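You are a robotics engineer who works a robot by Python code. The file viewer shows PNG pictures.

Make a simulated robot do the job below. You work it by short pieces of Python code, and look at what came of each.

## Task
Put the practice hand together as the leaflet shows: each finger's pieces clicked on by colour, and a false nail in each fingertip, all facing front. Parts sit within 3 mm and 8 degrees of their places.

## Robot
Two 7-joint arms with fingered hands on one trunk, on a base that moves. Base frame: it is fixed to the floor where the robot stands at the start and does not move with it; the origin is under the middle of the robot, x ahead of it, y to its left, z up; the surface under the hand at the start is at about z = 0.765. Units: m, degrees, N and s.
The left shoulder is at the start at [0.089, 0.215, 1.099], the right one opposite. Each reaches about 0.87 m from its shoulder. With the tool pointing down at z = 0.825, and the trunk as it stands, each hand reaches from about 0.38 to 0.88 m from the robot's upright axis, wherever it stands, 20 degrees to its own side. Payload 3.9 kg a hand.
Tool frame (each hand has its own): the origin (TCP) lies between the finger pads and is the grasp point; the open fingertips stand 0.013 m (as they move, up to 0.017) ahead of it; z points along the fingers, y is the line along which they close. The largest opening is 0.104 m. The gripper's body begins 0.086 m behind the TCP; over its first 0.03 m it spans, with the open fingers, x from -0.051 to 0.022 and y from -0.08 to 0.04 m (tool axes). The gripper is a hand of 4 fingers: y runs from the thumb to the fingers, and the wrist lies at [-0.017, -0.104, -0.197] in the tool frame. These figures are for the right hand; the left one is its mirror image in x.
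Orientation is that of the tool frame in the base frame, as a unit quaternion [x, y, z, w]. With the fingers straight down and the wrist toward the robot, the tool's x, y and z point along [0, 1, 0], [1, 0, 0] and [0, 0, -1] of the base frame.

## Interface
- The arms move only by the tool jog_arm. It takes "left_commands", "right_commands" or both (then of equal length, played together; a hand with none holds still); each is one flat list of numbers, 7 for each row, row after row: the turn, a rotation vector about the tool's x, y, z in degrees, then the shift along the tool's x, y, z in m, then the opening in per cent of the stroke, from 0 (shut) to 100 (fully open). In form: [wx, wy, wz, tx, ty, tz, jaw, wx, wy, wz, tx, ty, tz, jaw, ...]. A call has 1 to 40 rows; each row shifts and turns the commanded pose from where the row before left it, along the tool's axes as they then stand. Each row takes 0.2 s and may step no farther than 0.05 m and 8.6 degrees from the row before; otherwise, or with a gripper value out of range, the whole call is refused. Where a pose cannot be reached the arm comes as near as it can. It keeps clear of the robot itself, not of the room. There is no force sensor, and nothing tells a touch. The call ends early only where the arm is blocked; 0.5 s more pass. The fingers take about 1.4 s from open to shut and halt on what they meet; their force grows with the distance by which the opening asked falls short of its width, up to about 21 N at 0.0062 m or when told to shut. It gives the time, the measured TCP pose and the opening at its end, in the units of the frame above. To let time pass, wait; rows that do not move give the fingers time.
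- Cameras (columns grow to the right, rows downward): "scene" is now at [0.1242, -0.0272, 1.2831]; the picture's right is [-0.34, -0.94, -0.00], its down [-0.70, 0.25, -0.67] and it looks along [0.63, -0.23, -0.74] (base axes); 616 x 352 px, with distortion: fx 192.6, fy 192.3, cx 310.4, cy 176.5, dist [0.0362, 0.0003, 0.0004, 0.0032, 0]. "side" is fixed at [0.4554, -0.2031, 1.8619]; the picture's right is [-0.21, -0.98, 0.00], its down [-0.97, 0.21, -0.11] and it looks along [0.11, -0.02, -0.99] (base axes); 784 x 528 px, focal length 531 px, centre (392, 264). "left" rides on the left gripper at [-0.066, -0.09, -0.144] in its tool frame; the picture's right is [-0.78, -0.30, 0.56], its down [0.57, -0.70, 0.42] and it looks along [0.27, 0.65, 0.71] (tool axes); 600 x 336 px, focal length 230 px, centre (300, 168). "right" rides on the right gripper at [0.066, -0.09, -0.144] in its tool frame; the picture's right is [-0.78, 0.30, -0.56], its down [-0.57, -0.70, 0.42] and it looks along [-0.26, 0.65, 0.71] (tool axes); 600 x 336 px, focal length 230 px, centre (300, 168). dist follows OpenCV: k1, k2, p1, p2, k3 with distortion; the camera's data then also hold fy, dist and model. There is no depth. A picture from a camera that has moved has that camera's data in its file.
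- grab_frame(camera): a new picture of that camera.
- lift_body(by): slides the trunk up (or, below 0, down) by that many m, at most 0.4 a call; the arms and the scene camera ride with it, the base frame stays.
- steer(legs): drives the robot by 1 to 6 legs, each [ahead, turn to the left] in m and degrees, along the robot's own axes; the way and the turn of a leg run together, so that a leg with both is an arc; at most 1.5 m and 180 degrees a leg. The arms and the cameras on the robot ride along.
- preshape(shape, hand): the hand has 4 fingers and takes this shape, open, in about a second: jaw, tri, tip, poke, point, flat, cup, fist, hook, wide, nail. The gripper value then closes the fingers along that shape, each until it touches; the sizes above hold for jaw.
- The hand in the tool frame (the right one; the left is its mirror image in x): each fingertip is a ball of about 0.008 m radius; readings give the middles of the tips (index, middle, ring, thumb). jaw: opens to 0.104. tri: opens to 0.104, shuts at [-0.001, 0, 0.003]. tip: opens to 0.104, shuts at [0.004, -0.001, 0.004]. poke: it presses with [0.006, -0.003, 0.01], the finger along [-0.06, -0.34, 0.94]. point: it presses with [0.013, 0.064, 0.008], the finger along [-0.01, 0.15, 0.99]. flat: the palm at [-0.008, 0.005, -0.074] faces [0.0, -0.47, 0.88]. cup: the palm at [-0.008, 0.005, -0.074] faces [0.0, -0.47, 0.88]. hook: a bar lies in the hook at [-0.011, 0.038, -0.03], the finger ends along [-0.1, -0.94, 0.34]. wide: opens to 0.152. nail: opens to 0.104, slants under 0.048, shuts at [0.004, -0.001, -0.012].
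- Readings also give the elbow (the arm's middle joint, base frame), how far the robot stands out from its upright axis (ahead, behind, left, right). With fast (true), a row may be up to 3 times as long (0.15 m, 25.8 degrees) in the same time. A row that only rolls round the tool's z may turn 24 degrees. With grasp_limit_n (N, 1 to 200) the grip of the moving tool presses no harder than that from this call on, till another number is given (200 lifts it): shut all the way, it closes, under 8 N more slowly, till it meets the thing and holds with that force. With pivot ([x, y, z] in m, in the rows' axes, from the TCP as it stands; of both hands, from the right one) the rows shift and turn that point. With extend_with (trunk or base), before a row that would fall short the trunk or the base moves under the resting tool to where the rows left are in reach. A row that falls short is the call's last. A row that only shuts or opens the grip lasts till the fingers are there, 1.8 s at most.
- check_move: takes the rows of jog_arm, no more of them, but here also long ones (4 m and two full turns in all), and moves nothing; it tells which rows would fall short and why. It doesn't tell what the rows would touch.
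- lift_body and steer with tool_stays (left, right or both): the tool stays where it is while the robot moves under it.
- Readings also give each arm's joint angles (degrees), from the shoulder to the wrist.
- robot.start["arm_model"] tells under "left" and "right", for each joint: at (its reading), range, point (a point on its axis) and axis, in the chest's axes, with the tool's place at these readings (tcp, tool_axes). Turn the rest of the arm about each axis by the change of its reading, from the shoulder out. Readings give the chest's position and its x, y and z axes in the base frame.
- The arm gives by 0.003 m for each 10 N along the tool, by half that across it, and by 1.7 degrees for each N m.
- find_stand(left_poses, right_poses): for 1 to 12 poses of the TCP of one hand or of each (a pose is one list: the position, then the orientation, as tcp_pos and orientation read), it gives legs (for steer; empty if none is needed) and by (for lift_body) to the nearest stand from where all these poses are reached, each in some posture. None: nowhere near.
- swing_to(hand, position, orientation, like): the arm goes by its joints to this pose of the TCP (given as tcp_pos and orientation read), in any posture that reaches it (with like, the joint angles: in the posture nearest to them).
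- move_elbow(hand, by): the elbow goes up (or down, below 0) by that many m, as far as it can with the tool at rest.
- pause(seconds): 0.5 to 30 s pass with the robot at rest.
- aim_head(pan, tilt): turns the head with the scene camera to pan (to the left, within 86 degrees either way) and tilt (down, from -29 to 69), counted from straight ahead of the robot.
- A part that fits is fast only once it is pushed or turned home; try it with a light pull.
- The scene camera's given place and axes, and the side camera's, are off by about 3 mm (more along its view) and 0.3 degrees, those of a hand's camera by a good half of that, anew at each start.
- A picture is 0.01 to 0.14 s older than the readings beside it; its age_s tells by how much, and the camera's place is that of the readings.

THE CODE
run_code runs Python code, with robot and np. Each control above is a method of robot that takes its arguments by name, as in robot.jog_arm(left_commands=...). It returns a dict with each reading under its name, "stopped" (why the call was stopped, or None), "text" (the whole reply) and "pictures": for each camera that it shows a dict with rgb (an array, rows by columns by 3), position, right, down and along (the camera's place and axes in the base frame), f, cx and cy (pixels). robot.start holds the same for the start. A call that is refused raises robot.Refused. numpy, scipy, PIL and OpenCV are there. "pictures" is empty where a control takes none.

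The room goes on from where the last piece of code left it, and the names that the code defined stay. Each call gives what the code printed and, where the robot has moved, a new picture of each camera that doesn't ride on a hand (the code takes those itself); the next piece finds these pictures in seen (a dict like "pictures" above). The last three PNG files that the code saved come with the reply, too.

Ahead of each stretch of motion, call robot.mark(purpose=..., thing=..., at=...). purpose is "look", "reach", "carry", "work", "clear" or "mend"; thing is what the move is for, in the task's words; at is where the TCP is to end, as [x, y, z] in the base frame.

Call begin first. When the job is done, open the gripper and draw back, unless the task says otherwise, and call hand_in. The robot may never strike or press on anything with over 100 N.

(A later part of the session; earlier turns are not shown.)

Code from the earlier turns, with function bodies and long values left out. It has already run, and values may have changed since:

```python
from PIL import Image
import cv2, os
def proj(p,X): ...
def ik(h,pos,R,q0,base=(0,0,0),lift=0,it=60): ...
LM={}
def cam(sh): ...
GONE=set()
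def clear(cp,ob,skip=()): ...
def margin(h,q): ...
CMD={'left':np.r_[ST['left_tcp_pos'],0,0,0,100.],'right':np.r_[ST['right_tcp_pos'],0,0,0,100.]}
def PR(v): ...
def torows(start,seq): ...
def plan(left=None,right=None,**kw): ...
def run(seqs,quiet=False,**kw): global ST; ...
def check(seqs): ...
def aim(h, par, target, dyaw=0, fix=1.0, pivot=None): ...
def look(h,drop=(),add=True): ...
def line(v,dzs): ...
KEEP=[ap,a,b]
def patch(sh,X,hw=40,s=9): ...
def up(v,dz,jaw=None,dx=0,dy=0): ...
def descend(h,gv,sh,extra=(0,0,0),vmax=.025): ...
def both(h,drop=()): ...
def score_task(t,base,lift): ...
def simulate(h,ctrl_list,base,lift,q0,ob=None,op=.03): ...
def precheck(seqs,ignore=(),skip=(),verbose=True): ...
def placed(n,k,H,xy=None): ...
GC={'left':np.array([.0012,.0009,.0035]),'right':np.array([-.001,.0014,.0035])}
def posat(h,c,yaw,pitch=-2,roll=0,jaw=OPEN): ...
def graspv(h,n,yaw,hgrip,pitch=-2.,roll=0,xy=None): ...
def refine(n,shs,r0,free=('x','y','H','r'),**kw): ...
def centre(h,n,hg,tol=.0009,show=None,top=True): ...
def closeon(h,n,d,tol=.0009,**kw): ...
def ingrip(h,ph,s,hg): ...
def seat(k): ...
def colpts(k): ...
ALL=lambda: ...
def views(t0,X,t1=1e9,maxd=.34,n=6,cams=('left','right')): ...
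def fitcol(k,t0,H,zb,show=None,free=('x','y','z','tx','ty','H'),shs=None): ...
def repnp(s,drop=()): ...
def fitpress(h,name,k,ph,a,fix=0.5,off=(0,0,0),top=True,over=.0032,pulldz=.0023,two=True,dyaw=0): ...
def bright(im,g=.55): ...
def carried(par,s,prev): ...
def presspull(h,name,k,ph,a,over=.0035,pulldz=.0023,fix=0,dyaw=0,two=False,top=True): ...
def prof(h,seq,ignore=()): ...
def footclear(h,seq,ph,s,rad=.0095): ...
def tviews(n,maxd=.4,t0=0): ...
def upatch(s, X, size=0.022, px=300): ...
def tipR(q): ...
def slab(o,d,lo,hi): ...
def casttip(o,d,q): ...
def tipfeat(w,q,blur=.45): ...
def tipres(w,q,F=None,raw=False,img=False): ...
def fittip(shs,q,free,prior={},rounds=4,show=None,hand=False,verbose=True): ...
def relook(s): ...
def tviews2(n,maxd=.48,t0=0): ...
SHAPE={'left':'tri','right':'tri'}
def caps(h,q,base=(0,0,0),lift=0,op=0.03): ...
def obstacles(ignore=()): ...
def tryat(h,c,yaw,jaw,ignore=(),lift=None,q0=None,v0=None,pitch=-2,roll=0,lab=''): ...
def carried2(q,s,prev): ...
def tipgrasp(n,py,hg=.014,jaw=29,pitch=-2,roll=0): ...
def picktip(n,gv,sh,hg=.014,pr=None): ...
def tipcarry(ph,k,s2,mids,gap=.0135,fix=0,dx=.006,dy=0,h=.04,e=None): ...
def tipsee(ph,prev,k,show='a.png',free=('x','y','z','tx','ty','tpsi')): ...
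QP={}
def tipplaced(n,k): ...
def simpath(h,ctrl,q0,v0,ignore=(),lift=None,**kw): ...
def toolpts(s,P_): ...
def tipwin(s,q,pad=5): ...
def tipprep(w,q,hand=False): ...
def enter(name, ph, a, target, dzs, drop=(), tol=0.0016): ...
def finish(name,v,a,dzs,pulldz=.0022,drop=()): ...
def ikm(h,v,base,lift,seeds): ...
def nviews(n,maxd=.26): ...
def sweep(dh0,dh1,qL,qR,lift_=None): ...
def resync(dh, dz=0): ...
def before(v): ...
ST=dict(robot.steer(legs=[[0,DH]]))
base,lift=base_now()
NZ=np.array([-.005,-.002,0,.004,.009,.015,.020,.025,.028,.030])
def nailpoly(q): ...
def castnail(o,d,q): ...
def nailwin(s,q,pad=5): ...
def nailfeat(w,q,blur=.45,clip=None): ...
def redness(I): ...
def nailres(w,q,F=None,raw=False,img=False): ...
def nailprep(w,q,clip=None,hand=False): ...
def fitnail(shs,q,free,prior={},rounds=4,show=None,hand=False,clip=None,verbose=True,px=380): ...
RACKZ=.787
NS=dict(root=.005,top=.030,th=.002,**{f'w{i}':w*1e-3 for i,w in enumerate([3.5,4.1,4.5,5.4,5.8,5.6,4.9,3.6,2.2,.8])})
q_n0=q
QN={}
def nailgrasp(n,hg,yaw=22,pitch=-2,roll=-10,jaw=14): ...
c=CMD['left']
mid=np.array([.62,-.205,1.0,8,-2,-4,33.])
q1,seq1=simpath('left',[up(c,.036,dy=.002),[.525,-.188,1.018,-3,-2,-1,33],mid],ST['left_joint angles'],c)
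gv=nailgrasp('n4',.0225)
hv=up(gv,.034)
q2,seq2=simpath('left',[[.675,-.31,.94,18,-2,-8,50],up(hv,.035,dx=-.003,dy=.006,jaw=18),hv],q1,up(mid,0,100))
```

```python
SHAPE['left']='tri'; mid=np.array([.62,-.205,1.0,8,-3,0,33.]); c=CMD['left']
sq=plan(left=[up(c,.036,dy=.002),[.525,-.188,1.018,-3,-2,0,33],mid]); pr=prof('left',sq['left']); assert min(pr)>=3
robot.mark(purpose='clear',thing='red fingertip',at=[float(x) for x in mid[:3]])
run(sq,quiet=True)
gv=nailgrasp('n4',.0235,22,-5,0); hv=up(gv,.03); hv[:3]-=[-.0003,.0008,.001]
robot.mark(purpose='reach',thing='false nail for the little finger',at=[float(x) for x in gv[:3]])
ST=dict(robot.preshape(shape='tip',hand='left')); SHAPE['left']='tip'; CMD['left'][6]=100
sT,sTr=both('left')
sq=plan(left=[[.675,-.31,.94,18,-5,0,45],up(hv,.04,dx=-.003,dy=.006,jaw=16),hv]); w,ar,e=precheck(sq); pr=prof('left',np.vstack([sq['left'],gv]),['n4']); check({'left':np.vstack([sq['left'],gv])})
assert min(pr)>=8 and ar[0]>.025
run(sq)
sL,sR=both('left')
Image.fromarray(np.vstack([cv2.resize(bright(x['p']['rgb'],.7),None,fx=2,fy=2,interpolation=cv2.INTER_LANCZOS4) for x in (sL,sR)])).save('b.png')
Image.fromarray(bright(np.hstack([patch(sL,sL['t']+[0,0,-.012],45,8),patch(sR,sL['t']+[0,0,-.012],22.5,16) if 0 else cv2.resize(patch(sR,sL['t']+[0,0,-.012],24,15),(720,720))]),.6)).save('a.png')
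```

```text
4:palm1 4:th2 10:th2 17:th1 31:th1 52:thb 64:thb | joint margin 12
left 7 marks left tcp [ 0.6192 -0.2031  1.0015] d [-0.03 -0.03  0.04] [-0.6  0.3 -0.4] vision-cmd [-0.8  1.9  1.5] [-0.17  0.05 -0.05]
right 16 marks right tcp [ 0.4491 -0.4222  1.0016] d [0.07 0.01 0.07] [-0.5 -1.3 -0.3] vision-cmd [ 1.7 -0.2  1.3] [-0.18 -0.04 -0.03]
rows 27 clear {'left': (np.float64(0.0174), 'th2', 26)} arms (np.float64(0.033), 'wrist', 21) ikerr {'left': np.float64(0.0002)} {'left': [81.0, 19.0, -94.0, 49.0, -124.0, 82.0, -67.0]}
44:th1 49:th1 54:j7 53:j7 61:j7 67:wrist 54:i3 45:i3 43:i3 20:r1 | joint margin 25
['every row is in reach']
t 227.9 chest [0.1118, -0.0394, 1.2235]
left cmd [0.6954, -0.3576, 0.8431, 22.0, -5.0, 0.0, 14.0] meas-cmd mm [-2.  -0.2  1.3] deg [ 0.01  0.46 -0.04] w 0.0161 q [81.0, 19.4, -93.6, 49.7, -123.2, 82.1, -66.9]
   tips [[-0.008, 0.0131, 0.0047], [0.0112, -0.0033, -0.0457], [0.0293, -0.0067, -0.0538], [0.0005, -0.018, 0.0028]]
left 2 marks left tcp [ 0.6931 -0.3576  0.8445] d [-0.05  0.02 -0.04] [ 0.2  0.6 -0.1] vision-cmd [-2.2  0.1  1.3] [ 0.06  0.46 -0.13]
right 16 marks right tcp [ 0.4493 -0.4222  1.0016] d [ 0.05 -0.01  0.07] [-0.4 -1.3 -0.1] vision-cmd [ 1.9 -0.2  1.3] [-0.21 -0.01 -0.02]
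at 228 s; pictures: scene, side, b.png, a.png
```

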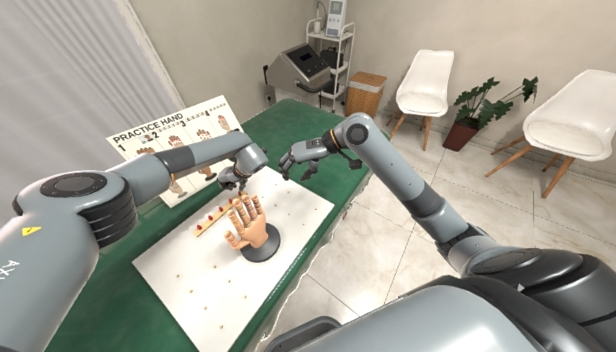

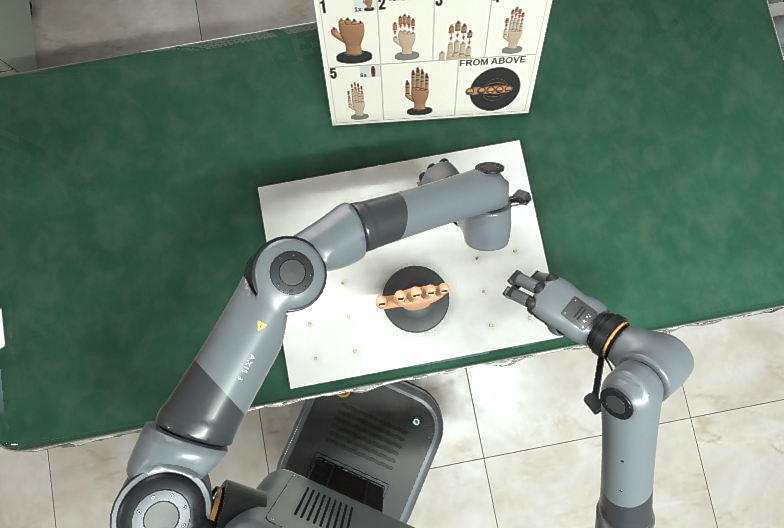

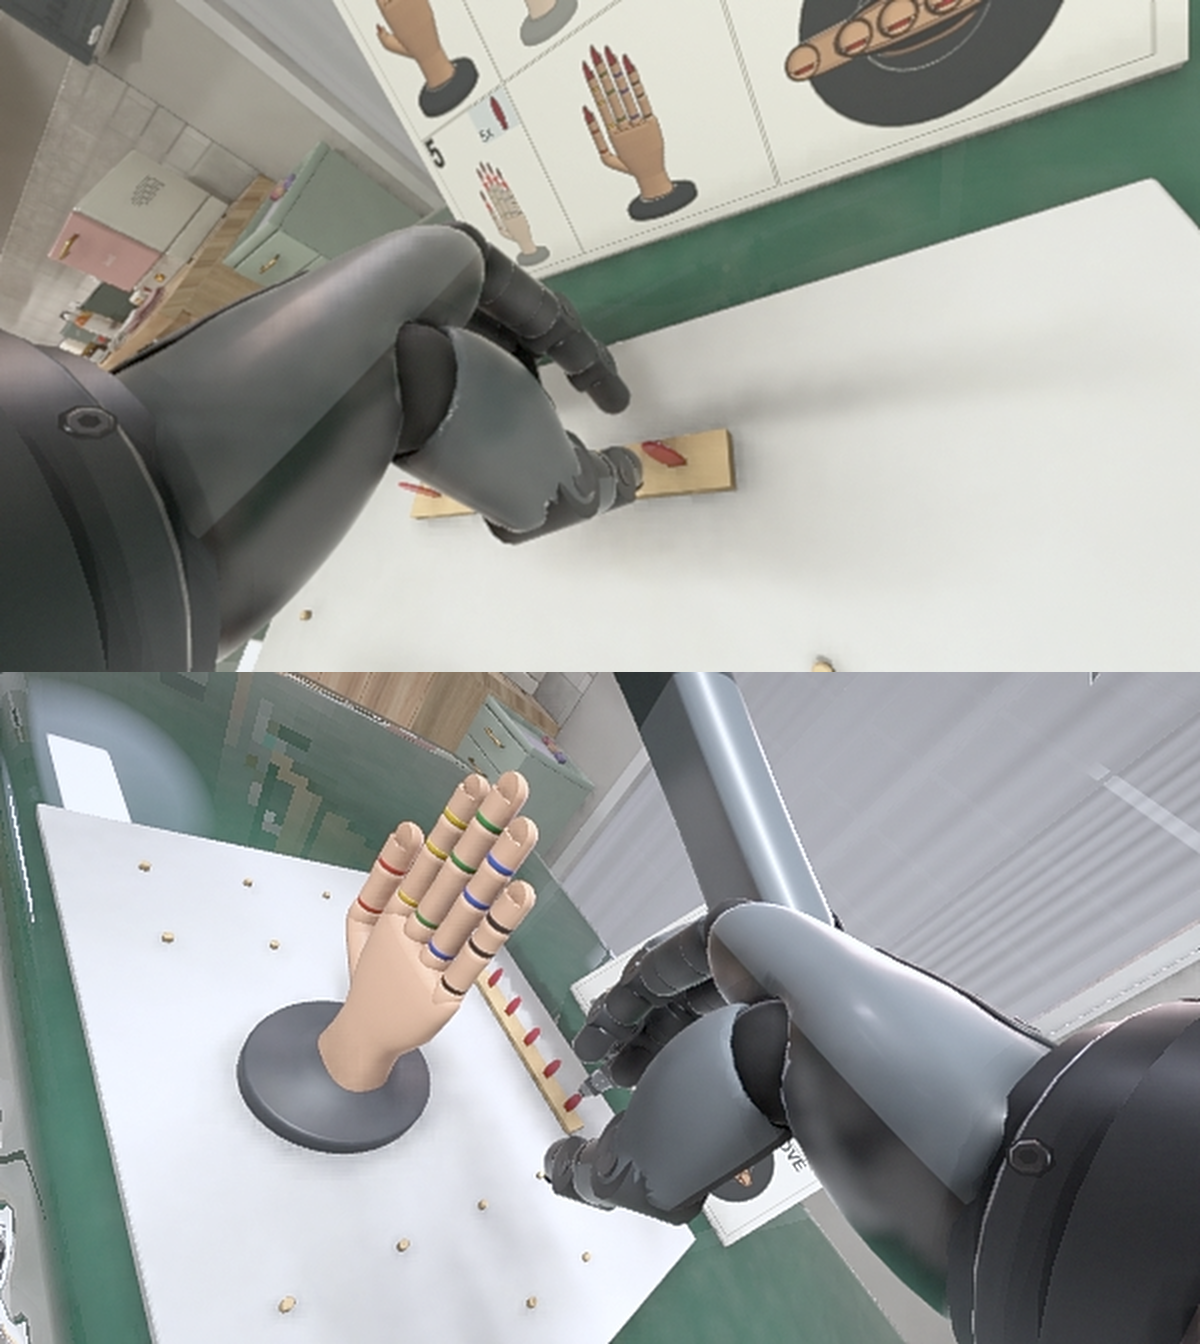

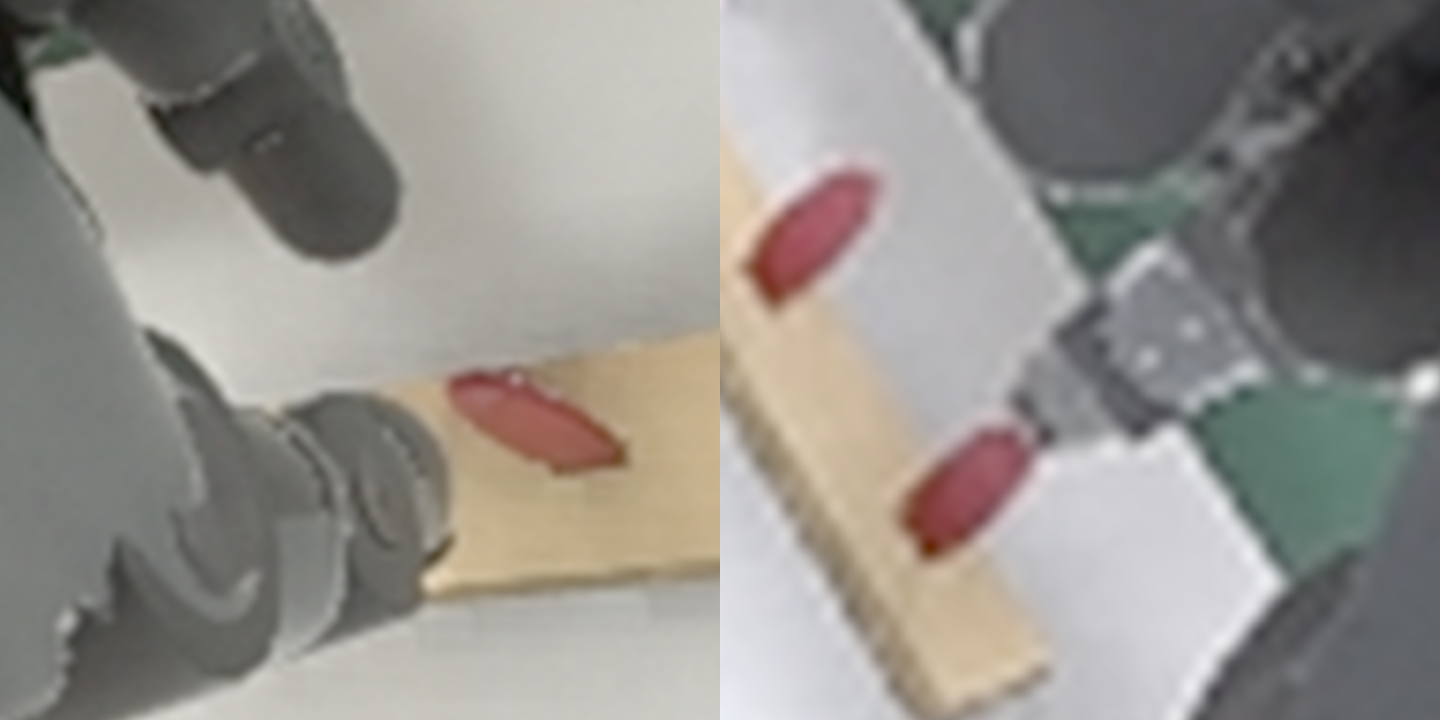

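```python
GC['left']=np.array([-.0035,-.0015,.0037])
def naildescend(n,sh,hg,yaw,pitch,roll,jaw=14):
    q=fitnail([sh],QN[n],['x','y'],clip=RACKZ+.0005,rounds=3,hand=True)
    gv=posat('left',[q['x'],q['y'],q['z']+hg],yaw,pitch,roll,jaw); sq=descend('left',gv,sh,vmax=.016); p_=prof('left',sq['left'],[n]); assert min(p_)>=5; run(sq,quiet=True)
    s=look('left',add=False); KEEP.append(s); q=fitnail([s],QN[n],['x','y'],clip=RACKZ+.0005,rounds=3,hand=True,show='c.png')
    d=np.array([q['x'],q['y'],q['z']+hg])-(s['t']+s['R']@GC['left']); print('nail - grip centre mm',(d*1e3).round(1),ST['left_fingertips']); return s,q,d
s,q,d=naildescend('n4',sL,.0235,22,-5,0)
b=look('right',add=False)
Image.fromarray(bright(np.hstack([patch(s,s['t']+[0,0,-.008],36,10),cv2.resize(patch(b,s['t']+[0,0,-.008],24,15),(720,720))]),.6)).save('a.png')
```

```text
nail {'x': 696.2, 'y': -360.0, 'z': 786.9, 'tx': 0.0, 'ty': -0.4, 'tpsi': -1.3} sd {'x': 0.05, 'y': 0.06} sg [5.2]
42:i3 39:i3 29:r1 22:r1 20:r1 | joint margin 33
left 1 marks left tcp [ 0.6972 -0.3557  0.8135] d [-0.03 -0.01  0.01] [-0.3  0.7 -0.1] vision-cmd [-1.   0.7  0.6] [ 0.05  0.34 -0.12]
nail {'x': 695.8, 'y': -359.8, 'z': 786.9, 'tx': 0.0, 'ty': -0.4, 'tpsi': -1.3} sd {'x': 0.05, 'y': 0.09} sg [8.2]
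nail - grip centre mm [-1.5 -0.4  0.7] [[-0.0075, 0.0143, 0.0039], [0.0112, -0.0033, -0.0457], [0.0293, -0.0067, -0.0538], [-0.0001, -0.0171, 0.0027]]
right 15 marks right tcp [ 0.4492 -0.4222  1.0017] d [ 0.03 -0.02  0.06] [-0.3 -1.5 -0.2] vision-cmd [ 1.8 -0.2  1.4] [-0.22  0.01 -0.03]
at 229 s; pictures: scene, side, c.png, a.png
```

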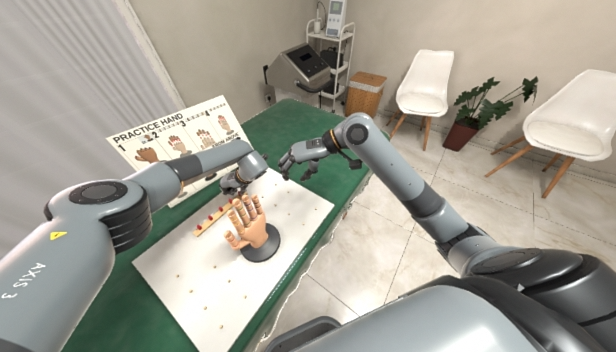

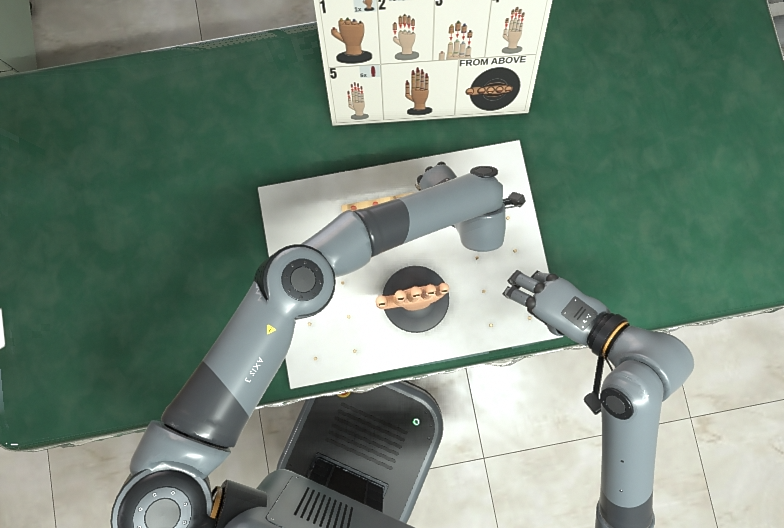

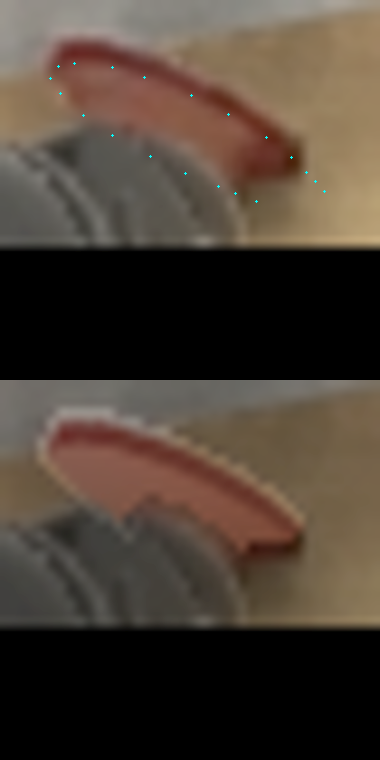

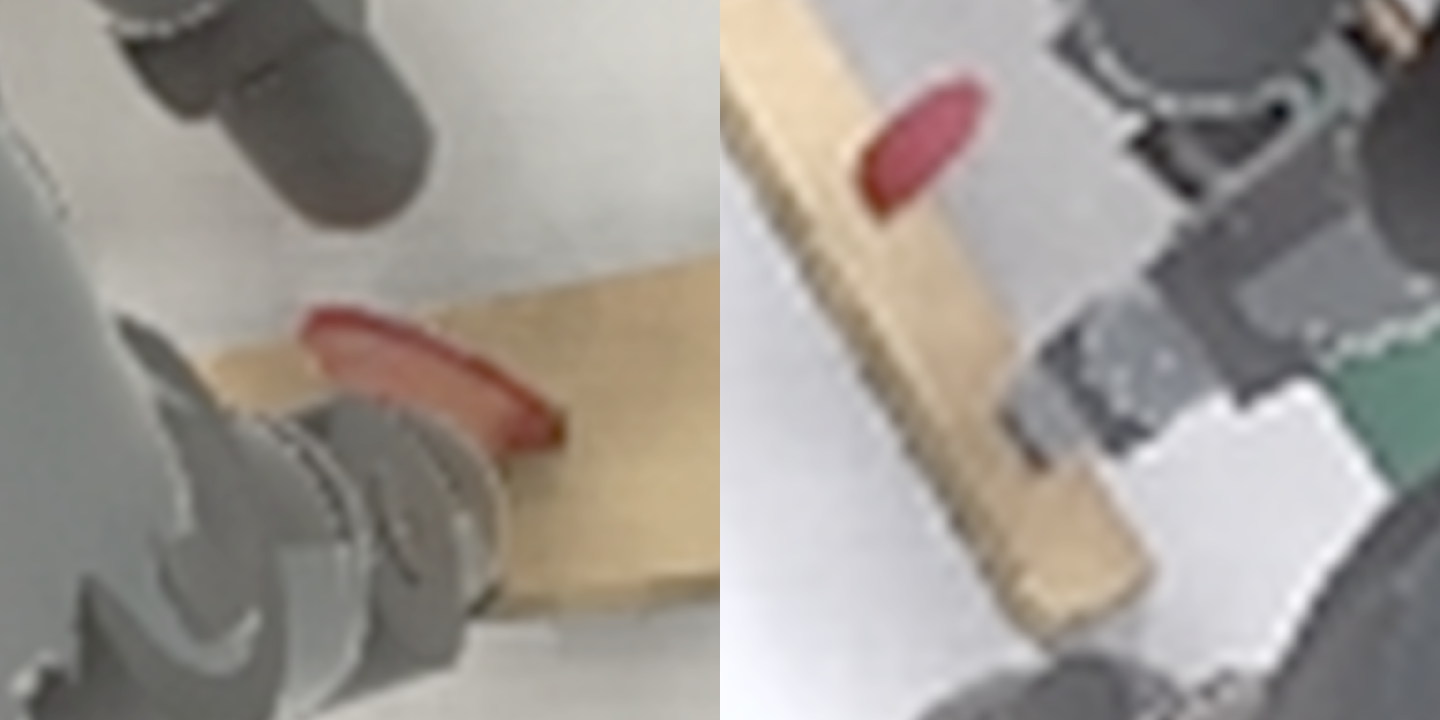

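```python
w=up(CMD['left'],.0003,dx=-.0014,dy=-.0004); run({'left':np.array([w,up(w,0,0)])},grasp_limit_n=10); GONE.add('n4')
s2=look('left',add=False); KEEP.append(s2)
Image.fromarray(bright(np.hstack([patch(x,s['t']+[0,0,-.008],32,11) for x in (s,s2)]),.6)).save('a.png')
q2=fitnail([s2],q,['x','y','tx','ty','tpsi'],clip=RACKZ+.0005,rounds=4,hand=True,show='c.png',prior={'tpsi':(q['tpsi'],.1),'tx':(0,.05),'ty':(0,.05)})
print(ST['left_width'],[(s2['R'].T@(np.array([q2['x'],q2['y'],q2['z']])+tipR(q2)@[0,0,.0235]-s2['t'])*1e3).round(1)])
```

```text
t 230.6 chest [0.1118, -0.0393, 1.2235]
left cmd [0.6967, -0.3568, 0.8132, 22.0, -5.0, 0.0, 0.0] meas-cmd mm [0.8 1.  0.5] deg [-0.11  0.27 -0.05] w 0.0001 q [78.3, 16.2, -94.4, 44.4, -124.4, 79.1, -67.2]
   tips [[-0.007, 0.0037, 0.0045], [0.0112, -0.0033, -0.0457], [0.0301, -0.0071, -0.0552], [0.0001, -0.0089, 0.0026]]
left 0 marks left tcp [ 0.6964 -0.3567  0.8145] d [0. 0. 0.] [0. 0. 0.] vision-cmd [-0.3  0.   1.3] [ 0.1   0.19 -0.21]
nail {'x': 695.4, 'y': -361.2, 'z': 786.9, 'tx': -1.4, 'ty': -0.6, 'tpsi': -3.0} sd {'x': 0.38, 'y': 0.42, 'tx': 1.31, 'ty': 0.81, 'tpsi': 2.47} sg [6.2]
0.0001 [array([-3.2, -3. ,  3.9])]
at 231 s; pictures: scene, side, a.png, c.png
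```

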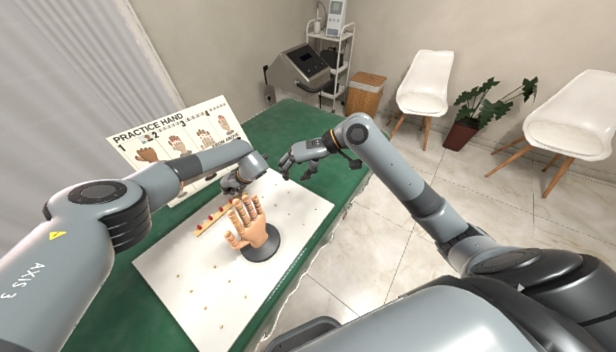

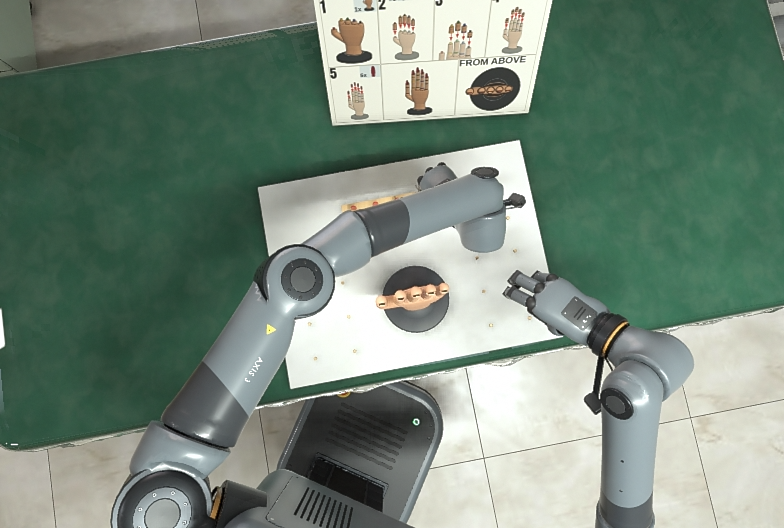

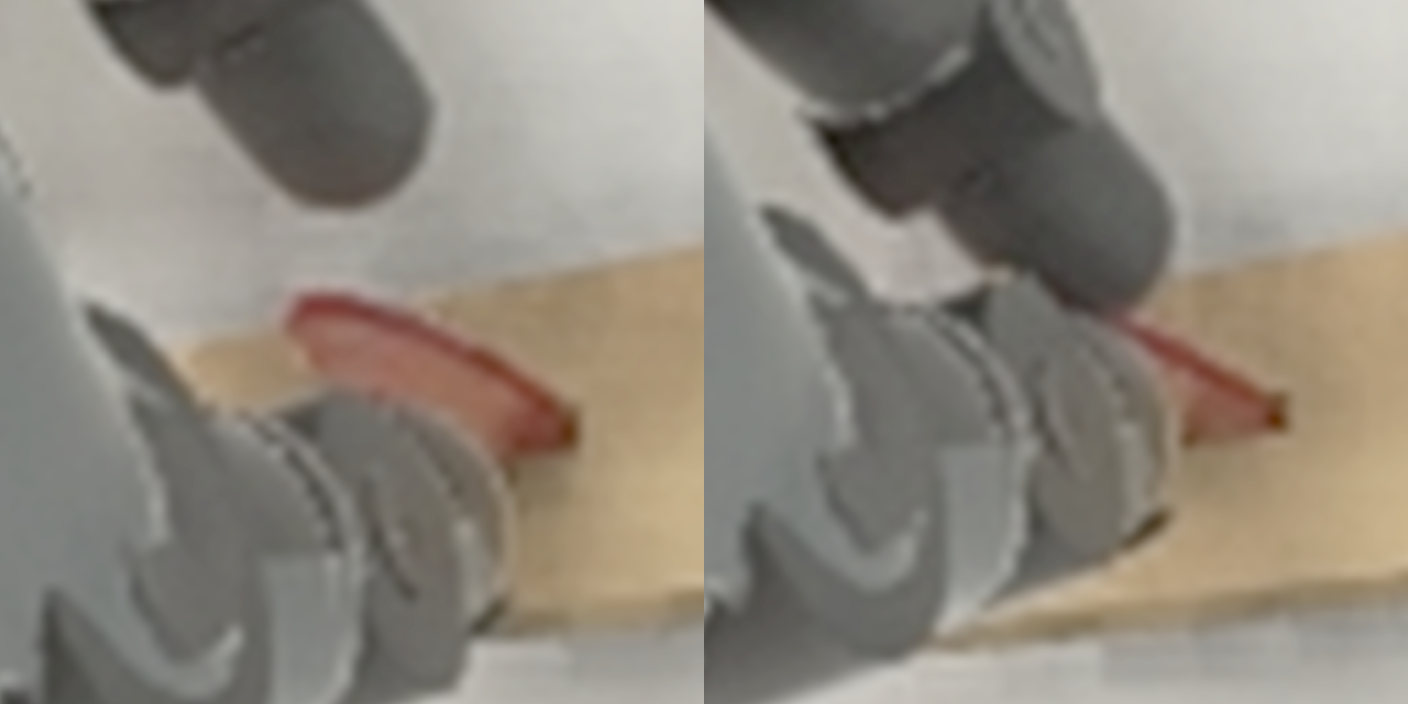

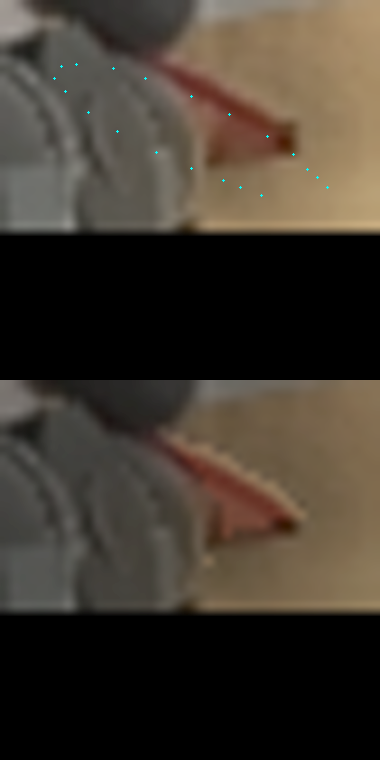

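```python
robot.mark(purpose='carry',thing='false nail for the little finger',at=[.488,-.298,1.04])
run({'left':line(CMD['left'],[.003,.008,.016,.024])})
s3=look('left',add=False); KEEP.append(s3); b3=look('right',add=False); KEEP.append(b3)
Image.fromarray(bright(np.hstack([patch(s3,s3['t']+[0,0,-.014],32,11),cv2.resize(patch(b3,s3['t']+[0,0,-.014],22,16),(704,704))]),.6)).save('a.png')
```

```text
t 231.8 chest [0.1117, -0.0394, 1.2235]
left cmd [0.6967, -0.3568, 0.8372, 22.0, -5.0, 0.0, 0.0] meas-cmd mm [-0.3 -0.8  0.1] deg [-0.05  0.37 -0.04] w 0.0001 q [80.4, 18.8, -94.0, 48.5, -123.2, 81.2, -67.0]
   tips [[-0.007, 0.0037, 0.0045], [0.0105, -0.0018, -0.0574], [0.0297, -0.0047, -0.0641], [0.001, -0.0068, 0.002]]
left 1 marks left tcp [ 0.6948 -0.3568  0.8378] d [-0.01 -0.04  0.02] [-0.4 -0.  -0.2] vision-cmd [-1.9 -0.1  0.6] [-0.07  0.35 -0.19]
right 15 marks right tcp [ 0.4493 -0.4223  1.0015] d [ 0.05 -0.03  0.09] [-0.3 -1.2 -0. ] vision-cmd [ 1.9 -0.3  1.2] [-0.17  0.   -0.02]
at 232 s; pictures: scene, side, a.png
```

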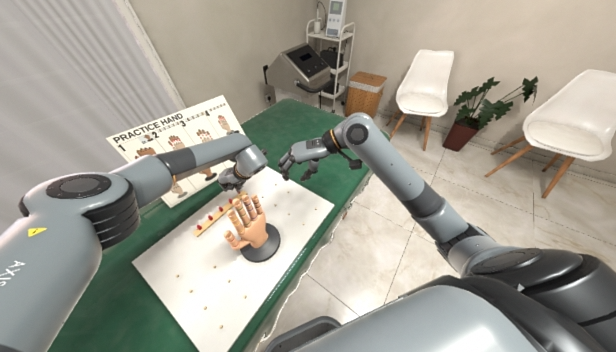

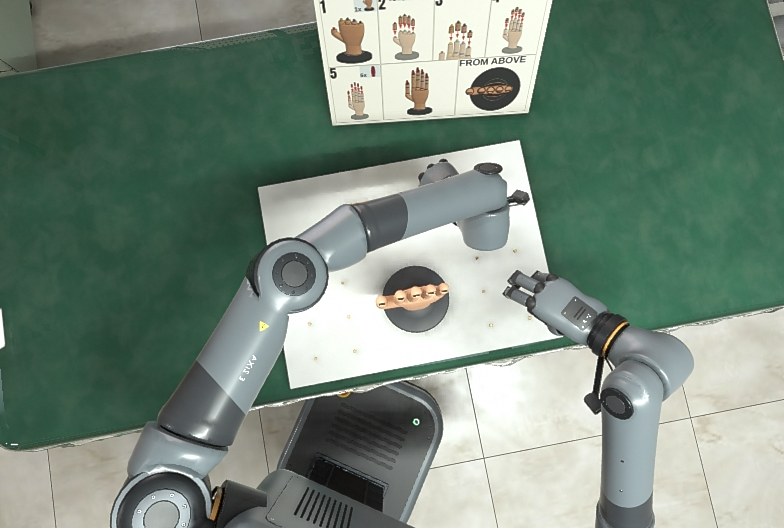

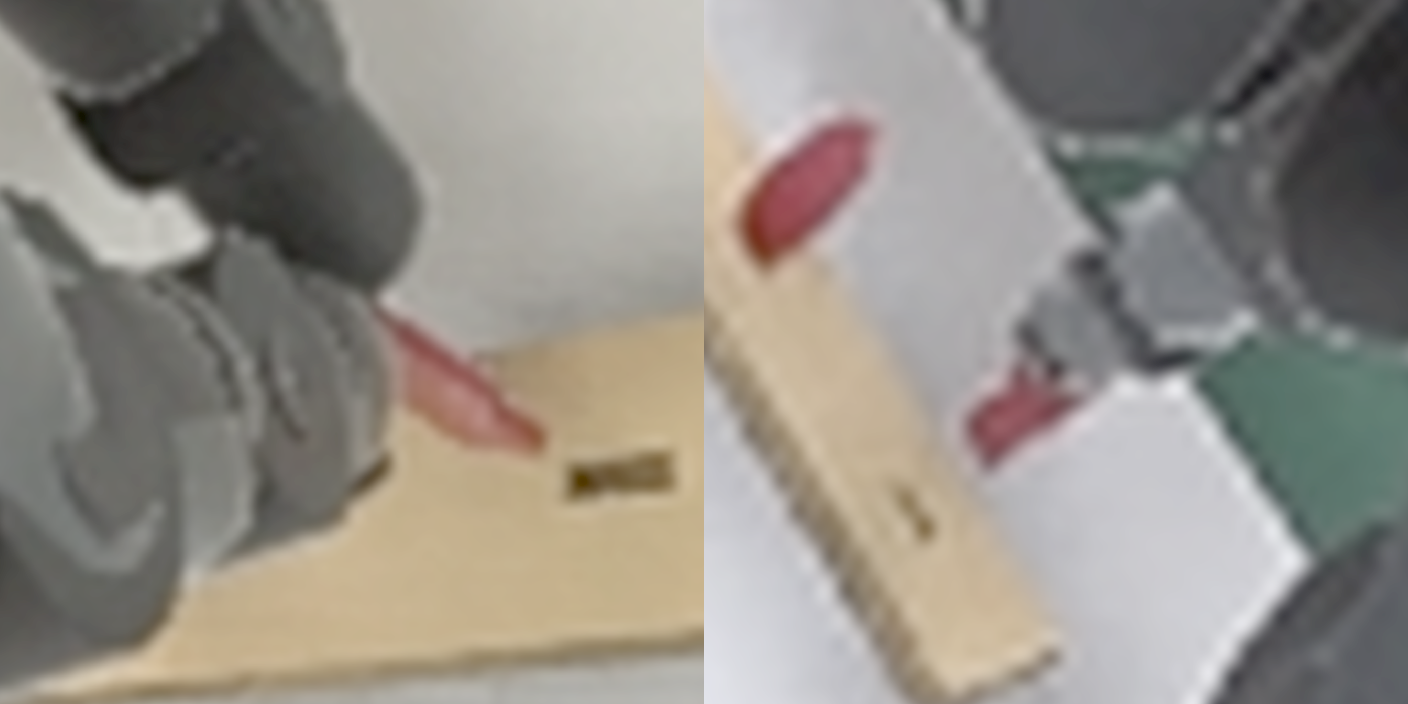

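```python
def nailpoly(q):
    z=NZ.copy(); z[0]=-q['root']; z[1]=q.get('sh',0.)-1e-5; z[2]=q.get('sh',0.); z[-1]=q['top']; w=np.array([q[f'w{i}'] for i in range(len(z))]); w[1]=w[0]; return w,z
def prism(o,d,hw,z,th):
    N=[[1,0,0],[-1,0,0],[0,0,1],[0,0,-1]]; C=[th/2,th/2,z[-1],-z[0]]
    for i in range(len(z)-1):
        n=np.array([z[i+1]-z[i],-(hw[i+1]-hw[i])]); n/=np.linalg.norm(n)
        for sg in(1,-1): N.append([0,sg*n[0],n[1]]); C.append(n@[hw[i],z[i]])
    N=np.array(N,float); C=np.array(C); den=d@N.T; num=C-N@o
    with np.errstate(divide='ignore',invalid='ignore'): t=num/den
    tin=np.where(den<0,t,-9); t0=tin.max(1); k=tin.argmax(1); t1=np.where(den>0,t,9).min(1); return np.where(t0<t1,t0,9),k,N[k]
def castnail(o,d,q):
    hw,z=nailpoly(q); ta,ka,na=prism(o,d,hw[2:],z[2:],q['th']); tb,kb,nb=prism(o,d,hw[:2],np.array([z[0],z[2]+.002]),q['th']-1e-6)
    m=tb<ta; t=np.where(m,tb,ta); hit=t<8; return hit,np.where(m,kb,ka),(o+d*t[:,None])*hit[:,None],np.where(m[:,None],nb,na)
def carriedn(q,s,prev): return carried2(q,s,prev)
q0=carried2({**q2,'tx':0,'ty':0,'tpsi':np.radians(-1.3),'x':q2['x'],'y':q2['y']+.0006,'w0':.0039,'sh':0.},s3,s2); q0.pop('tcp')
res_=[]
for i,(ps,ty_) in enumerate(((-10,0),(-20,0),(-10,.08),(-20,.08))):
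    q1={**q0,'tpsi':np.radians(ps),'ty':ty_,'x':q0['x']-.0235*ty_}
    q1=fitnail([s3,b3],q1,['x','y','z'],rounds=2,hand=True,verbose=False,prior={'z':(q0['z'],.001)})
    q1=fitnail([s3,b3],q1,['x','y','z','tx','ty','tpsi','root','w0'],rounds=4,hand=True,show=f't{i}.png',prior={'z':(q0['z'],.001),'root':(.005,.002),'w0':(.004,.001)},px=300); res_.append(q1)
    print('   grip point in tool',(s3['R'].T@(np.array([q1['x'],q1['y'],q1['z']])+tipR(q1)@[0,0,.0235]-s3['t'])*1e3).round(1))
Image.fromarray(np.vstack([np.hstack([np.array(Image.open(f't{i+j}.png')) for i in range(2)]) for j in (0,2)])).save('a.png')
```

```text
nail {'x': 694.0, 'y': -358.9, 'z': 810.8, 'tx': -2.3, 'ty': 5.0, 'tpsi': -18.0, 'root': 5.2, 'w0': 4.05} sd {'x': 0.12, 'y': 0.15, 'z': 0.29, 'tx': 1.11, 'ty': 0.86, 'tpsi': 1.05, 'root': 0.4} sg [6.7, 11.9]
   grip point in tool [-1.5  0.4  3.7]
nail {'x': 694.1, 'y': -358.9, 'z': 810.7, 'tx': -2.5, 'ty': 5.2, 'tpsi': -18.2, 'root': 5.2, 'w0': 4.08} sd {'x': 0.12, 'y': 0.14, 'z': 0.33, 'tx': 1.23, 'ty': 0.88, 'tpsi': 1.0, 'root': 0.46} sg [6.4, 12.4]
   grip point in tool [-1.5  0.6  3.8]
nail {'x': 694.0, 'y': -359.0, 'z': 810.8, 'tx': -1.2, 'ty': 4.2, 'tpsi': -18.2, 'root': 5.3, 'w0': 4.07} sd {'x': 0.13, 'y': 0.15, 'z': 0.37, 'tx': 1.11, 'ty': 0.89, 'tpsi': 1.08, 'root': 0.47} sg [7.0, 12.1]
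   grip point in tool [-1.9 -0.1  3.6]
nail {'x': 693.9, 'y': -359.0, 'z': 811.2, 'tx': -2.6, 'ty': 5.2, 'tpsi': -17.7, 'root': 5.5, 'w0': 4.01} sd {'x': 0.12, 'y': 0.16, 'z': 0.32, 'tx': 1.55, 'ty': 1.29, 'tpsi': 1.05, 'root': 0.38} sg [7.7, 12.3]
   grip point in tool [-1.6  0.5  3.3]
at 232 s; pictures: t2.png, t3.png, a.png
```

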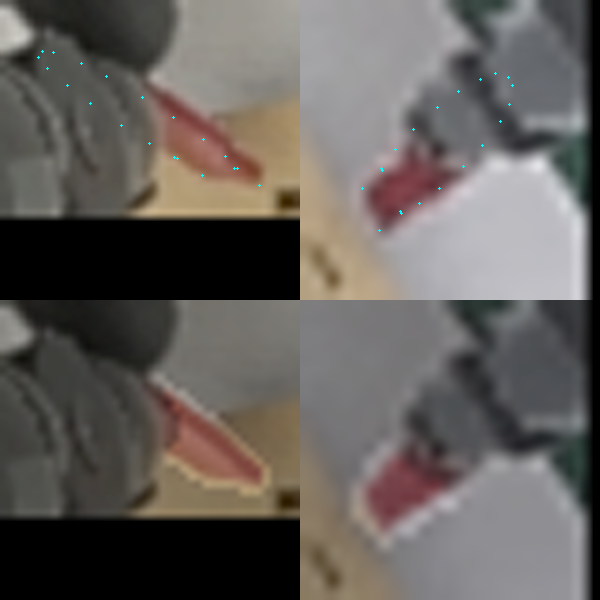

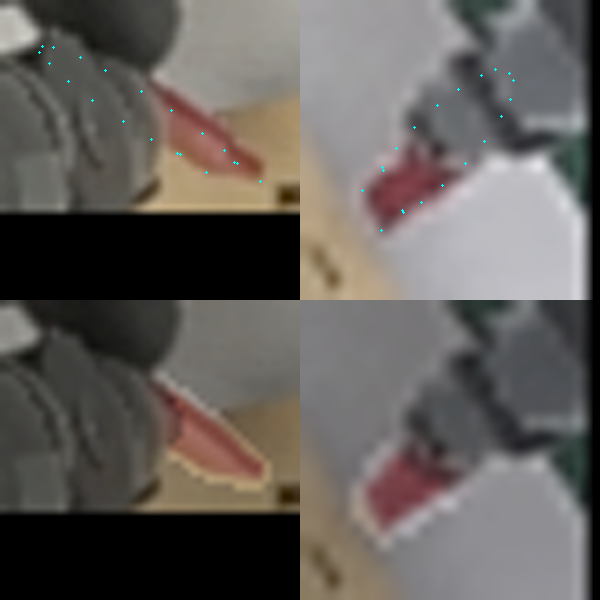

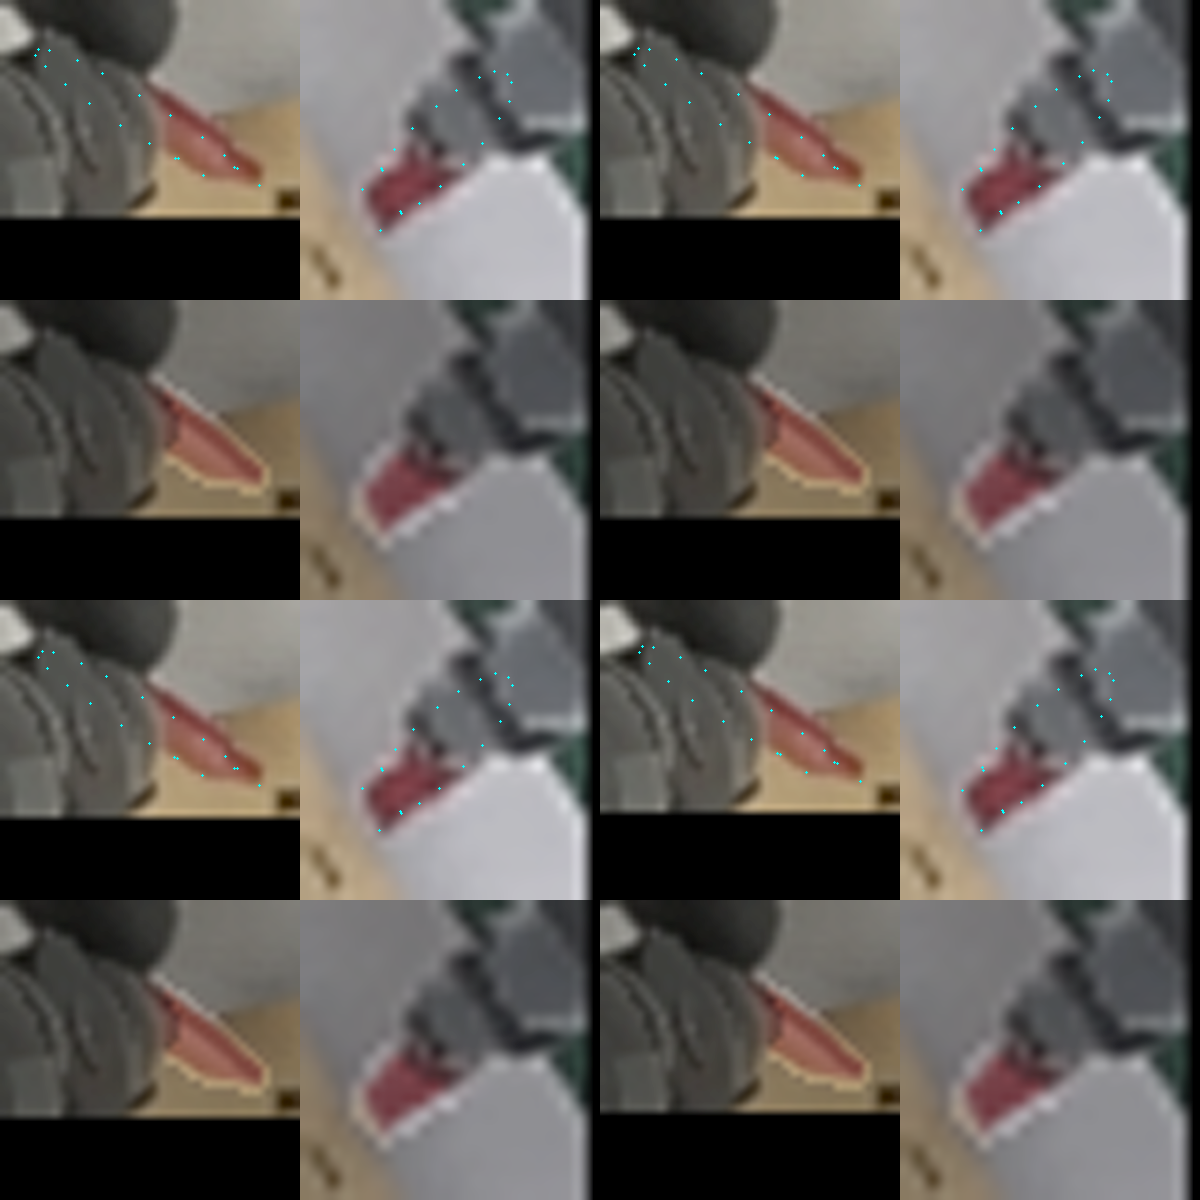

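```python
s4=look('left',add=False); b4=look('right',add=False); print(s4['st']['clock'],np.abs(patch(s4,s4['t']+[0,0,-.02],14,4).astype(float)-patch(s3,s3['t']+[0,0,-.02],14,4)).mean())
def gripprior(s,hg,c=(-.003,-.0015,.0035)):
    return s['t']+s['R']@np.array(c)
pn={**res_[2],'tcp':s3['t']}; NS.update(root=.0052,w0=.00405,sh=0.)
def slotpos(k):
    q=QP[k]; return np.array([q['x'],q['y'],q['z']])+tipR(q)@[q['u0']+q['ts']/2,0,q['H']-q['dl']]
print({k:(slotpos(k)*1e3).round(1) for k in 'rygbk'})
for fix,dy in ((1,15.8),(.5,15.8),(0,15.8),(0,10)):
    v=aim('left',pn,slotpos('k')+[0,0,.001],dyaw=dy,fix=fix); print(v.round(3))
    for lf in (lift,lift+.06,lift+.12,lift+.18):
        q_=np.array([104,55,-90,118,-106,98,-50.]); v0=np.array([.5,-.28,1.08,10,-2,0,0])
        for t in np.linspace(.1,1,10): q_,e=ik('left',*PR(v0+(v-v0)*t),q_,base,lf)
        cp=caps('left',q_,base,lf,0); print('   ',round(lf,2),round(e,4),round(margin('left',q_)),q_.round(),[round(clear(cp[4:],obstacles())[0]*1e3,1),clear(cp[4:],obstacles())[1]])
v=aim('left',pn,slotpos('k')+[0,0,.02],dyaw=15.8,fix=1)
print(robot.check_move(left_commands=torows(CMD['left'],np.array([up(CMD['left'],.2),up(v,.04),v])))['text'][:900])
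```

```text
left 1 marks left tcp [ 0.6948 -0.3568  0.8378] d [-0.01 -0.04  0.02] [-0.4 -0.  -0.2] vision-cmd [-1.9 -0.1  0.6] [-0.07  0.35 -0.19]
right 14 marks right tcp [ 0.4491 -0.4223  1.0016] d [ 0.06 -0.01  0.08] [-0.4 -1.3 -0.2] vision-cmd [ 1.7 -0.3  1.3] [-0.18 -0.02 -0.03]
231.8 8.328045280612244
{'r': array([ 490.5, -197.2,  955.9]), 'y': array([ 489.6, -229. , 1019.3]), 'g': array([ 489.1, -253.1, 1035.6]), 'b': array([ 488.6, -276.9, 1025.6]), 'k': array([ 488.1, -301. , 1003.6])}
[ 0.489 -0.3    1.031 37.782 -9.321 -0.476  0.   ]
    0.15 0.0 3 [107.  25. -95.  88. -91. 112. -28.] [np.float64(6.8), 'i3']
    0.21 0.0 3 [  98.   22.  -94.   86. -100.  112.  -26.] [np.float64(6.8), 'i3']
    0.27 0.0 6 [  91.   18.  -96.   82. -105.  109.  -25.] [np.float64(6.8), 'i3']
    0.33 0.0 9 [  85.   13.  -99.   76. -110.  106.  -25.] [np.float64(6.8), 'i3']
[ 0.489 -0.299  1.031 37.796 -7.161 -0.238  0.   ]
    0.15 0.0 3 [105.  27. -93.  89. -92. 112. -29.] [np.float64(6.8), 'i3']
    0.21 0.0 4 [ 97.  23. -93.  87. -99. 111. -27.] [np.float64(6.8), 'i3']
    0.27 0.0 8 [  91.   20.  -96.   83. -105.  107.  -25.] [np.float64(6.8), 'i3']
    0.33 0.0 11 [  85.   15.  -98.   77. -110.  104.  -25.] [np.float64(6.8), 'i3']
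[ 0.49  -0.299  1.031 37.8   -5.    -0.     0.   ]
    0.15 0.0 3 [103.  29. -91.  90. -93. 112. -29.] [np.float64(6.9), 'r1']
    0.21 0.0 6 [ 97.  25. -93.  88. -99. 109. -27.] [np.float64(6.9), 'i3']
    0.27 0.0 9 [  91.   21.  -95.   85. -104.  106.  -26.] [np.float64(6.9), 'i3']
    0.33 0.0 12 [  84.   17.  -98.   79. -109.  103.  -26.] [np.float64(6.9), 'i3']
[ 0.49  -0.299  1.031 32.    -5.     0.     0.   ]
    0.15 0.0002 4 [103.  30. -91.  93. -96. 111. -33.] [np.float64(5.9), 'r1']
    0.21 0.0002 8 [  98.   26.  -93.   91. -101.  107.  -31.] [np.float64(5.9), 'r1']
    0.27 0.0002 11 [  92.   22.  -96.   88. -106.  104.  -29.] [np.float64(5.9), 'r1']
    0.33 0.0 14 [  85.   18.  -98.   82. -112.  101.  -28.] [np.float64(5.9), 'r1']
every row is in reach
left fingertips at the last pose, as now bent (base frame): [[0.497, -0.301, 1.048], [0.474, -0.296, 1.107], [0.459, -0.283, 1.114], [0.484, -0.301, 1.048]]
at 232 s; pictures: scene, side
```

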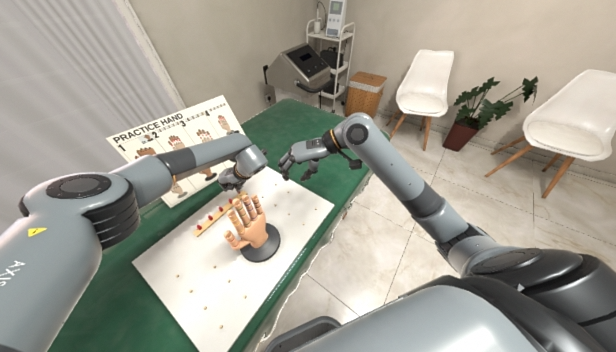

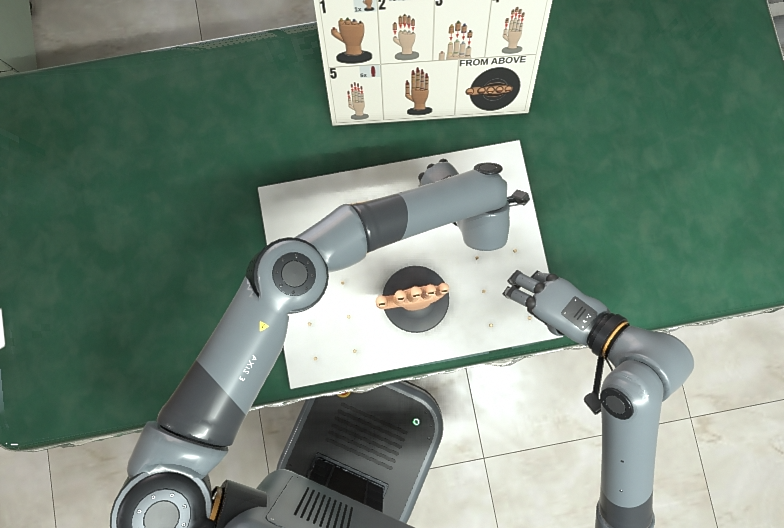

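```python
import inspect
a,b=both('left')
Image.fromarray(bright(np.array(a['p']['rgb']))if not hasattr(bright(np.array(a['p']['rgb'])),'save') else np.array(bright(np.array(a['p']['rgb'])))).resize((1200,672),Image.LANCZOS).save('a.png')
Image.fromarray(np.array(bright(np.array(b['p']['rgb'])))).resize((1200,672),Image.LANCZOS).save('b.png')
print(a['t'],a['R'])
```

```text
left 1 marks left tcp [ 0.6948 -0.3568  0.8378] d [-0.01 -0.04  0.02] [-0.4 -0.  -0.2] vision-cmd [-2.  -0.1  0.6] [-0.07  0.35 -0.19]
right 15 marks right tcp [ 0.4492 -0.4223  1.0015] d [ 0.06 -0.02  0.09] [-0.3 -1.3 -0.1] vision-cmd [ 1.8 -0.3  1.2] [-0.17 -0.   -0.02]
[ 0.6948 -0.3568  0.8378] [[-0.3716  0.9254  0.0748]
 [ 0.9284  0.3703  0.0312]
 [ 0.0012  0.081  -0.9967]]
at 232 s; pictures: a.png, b.png
```

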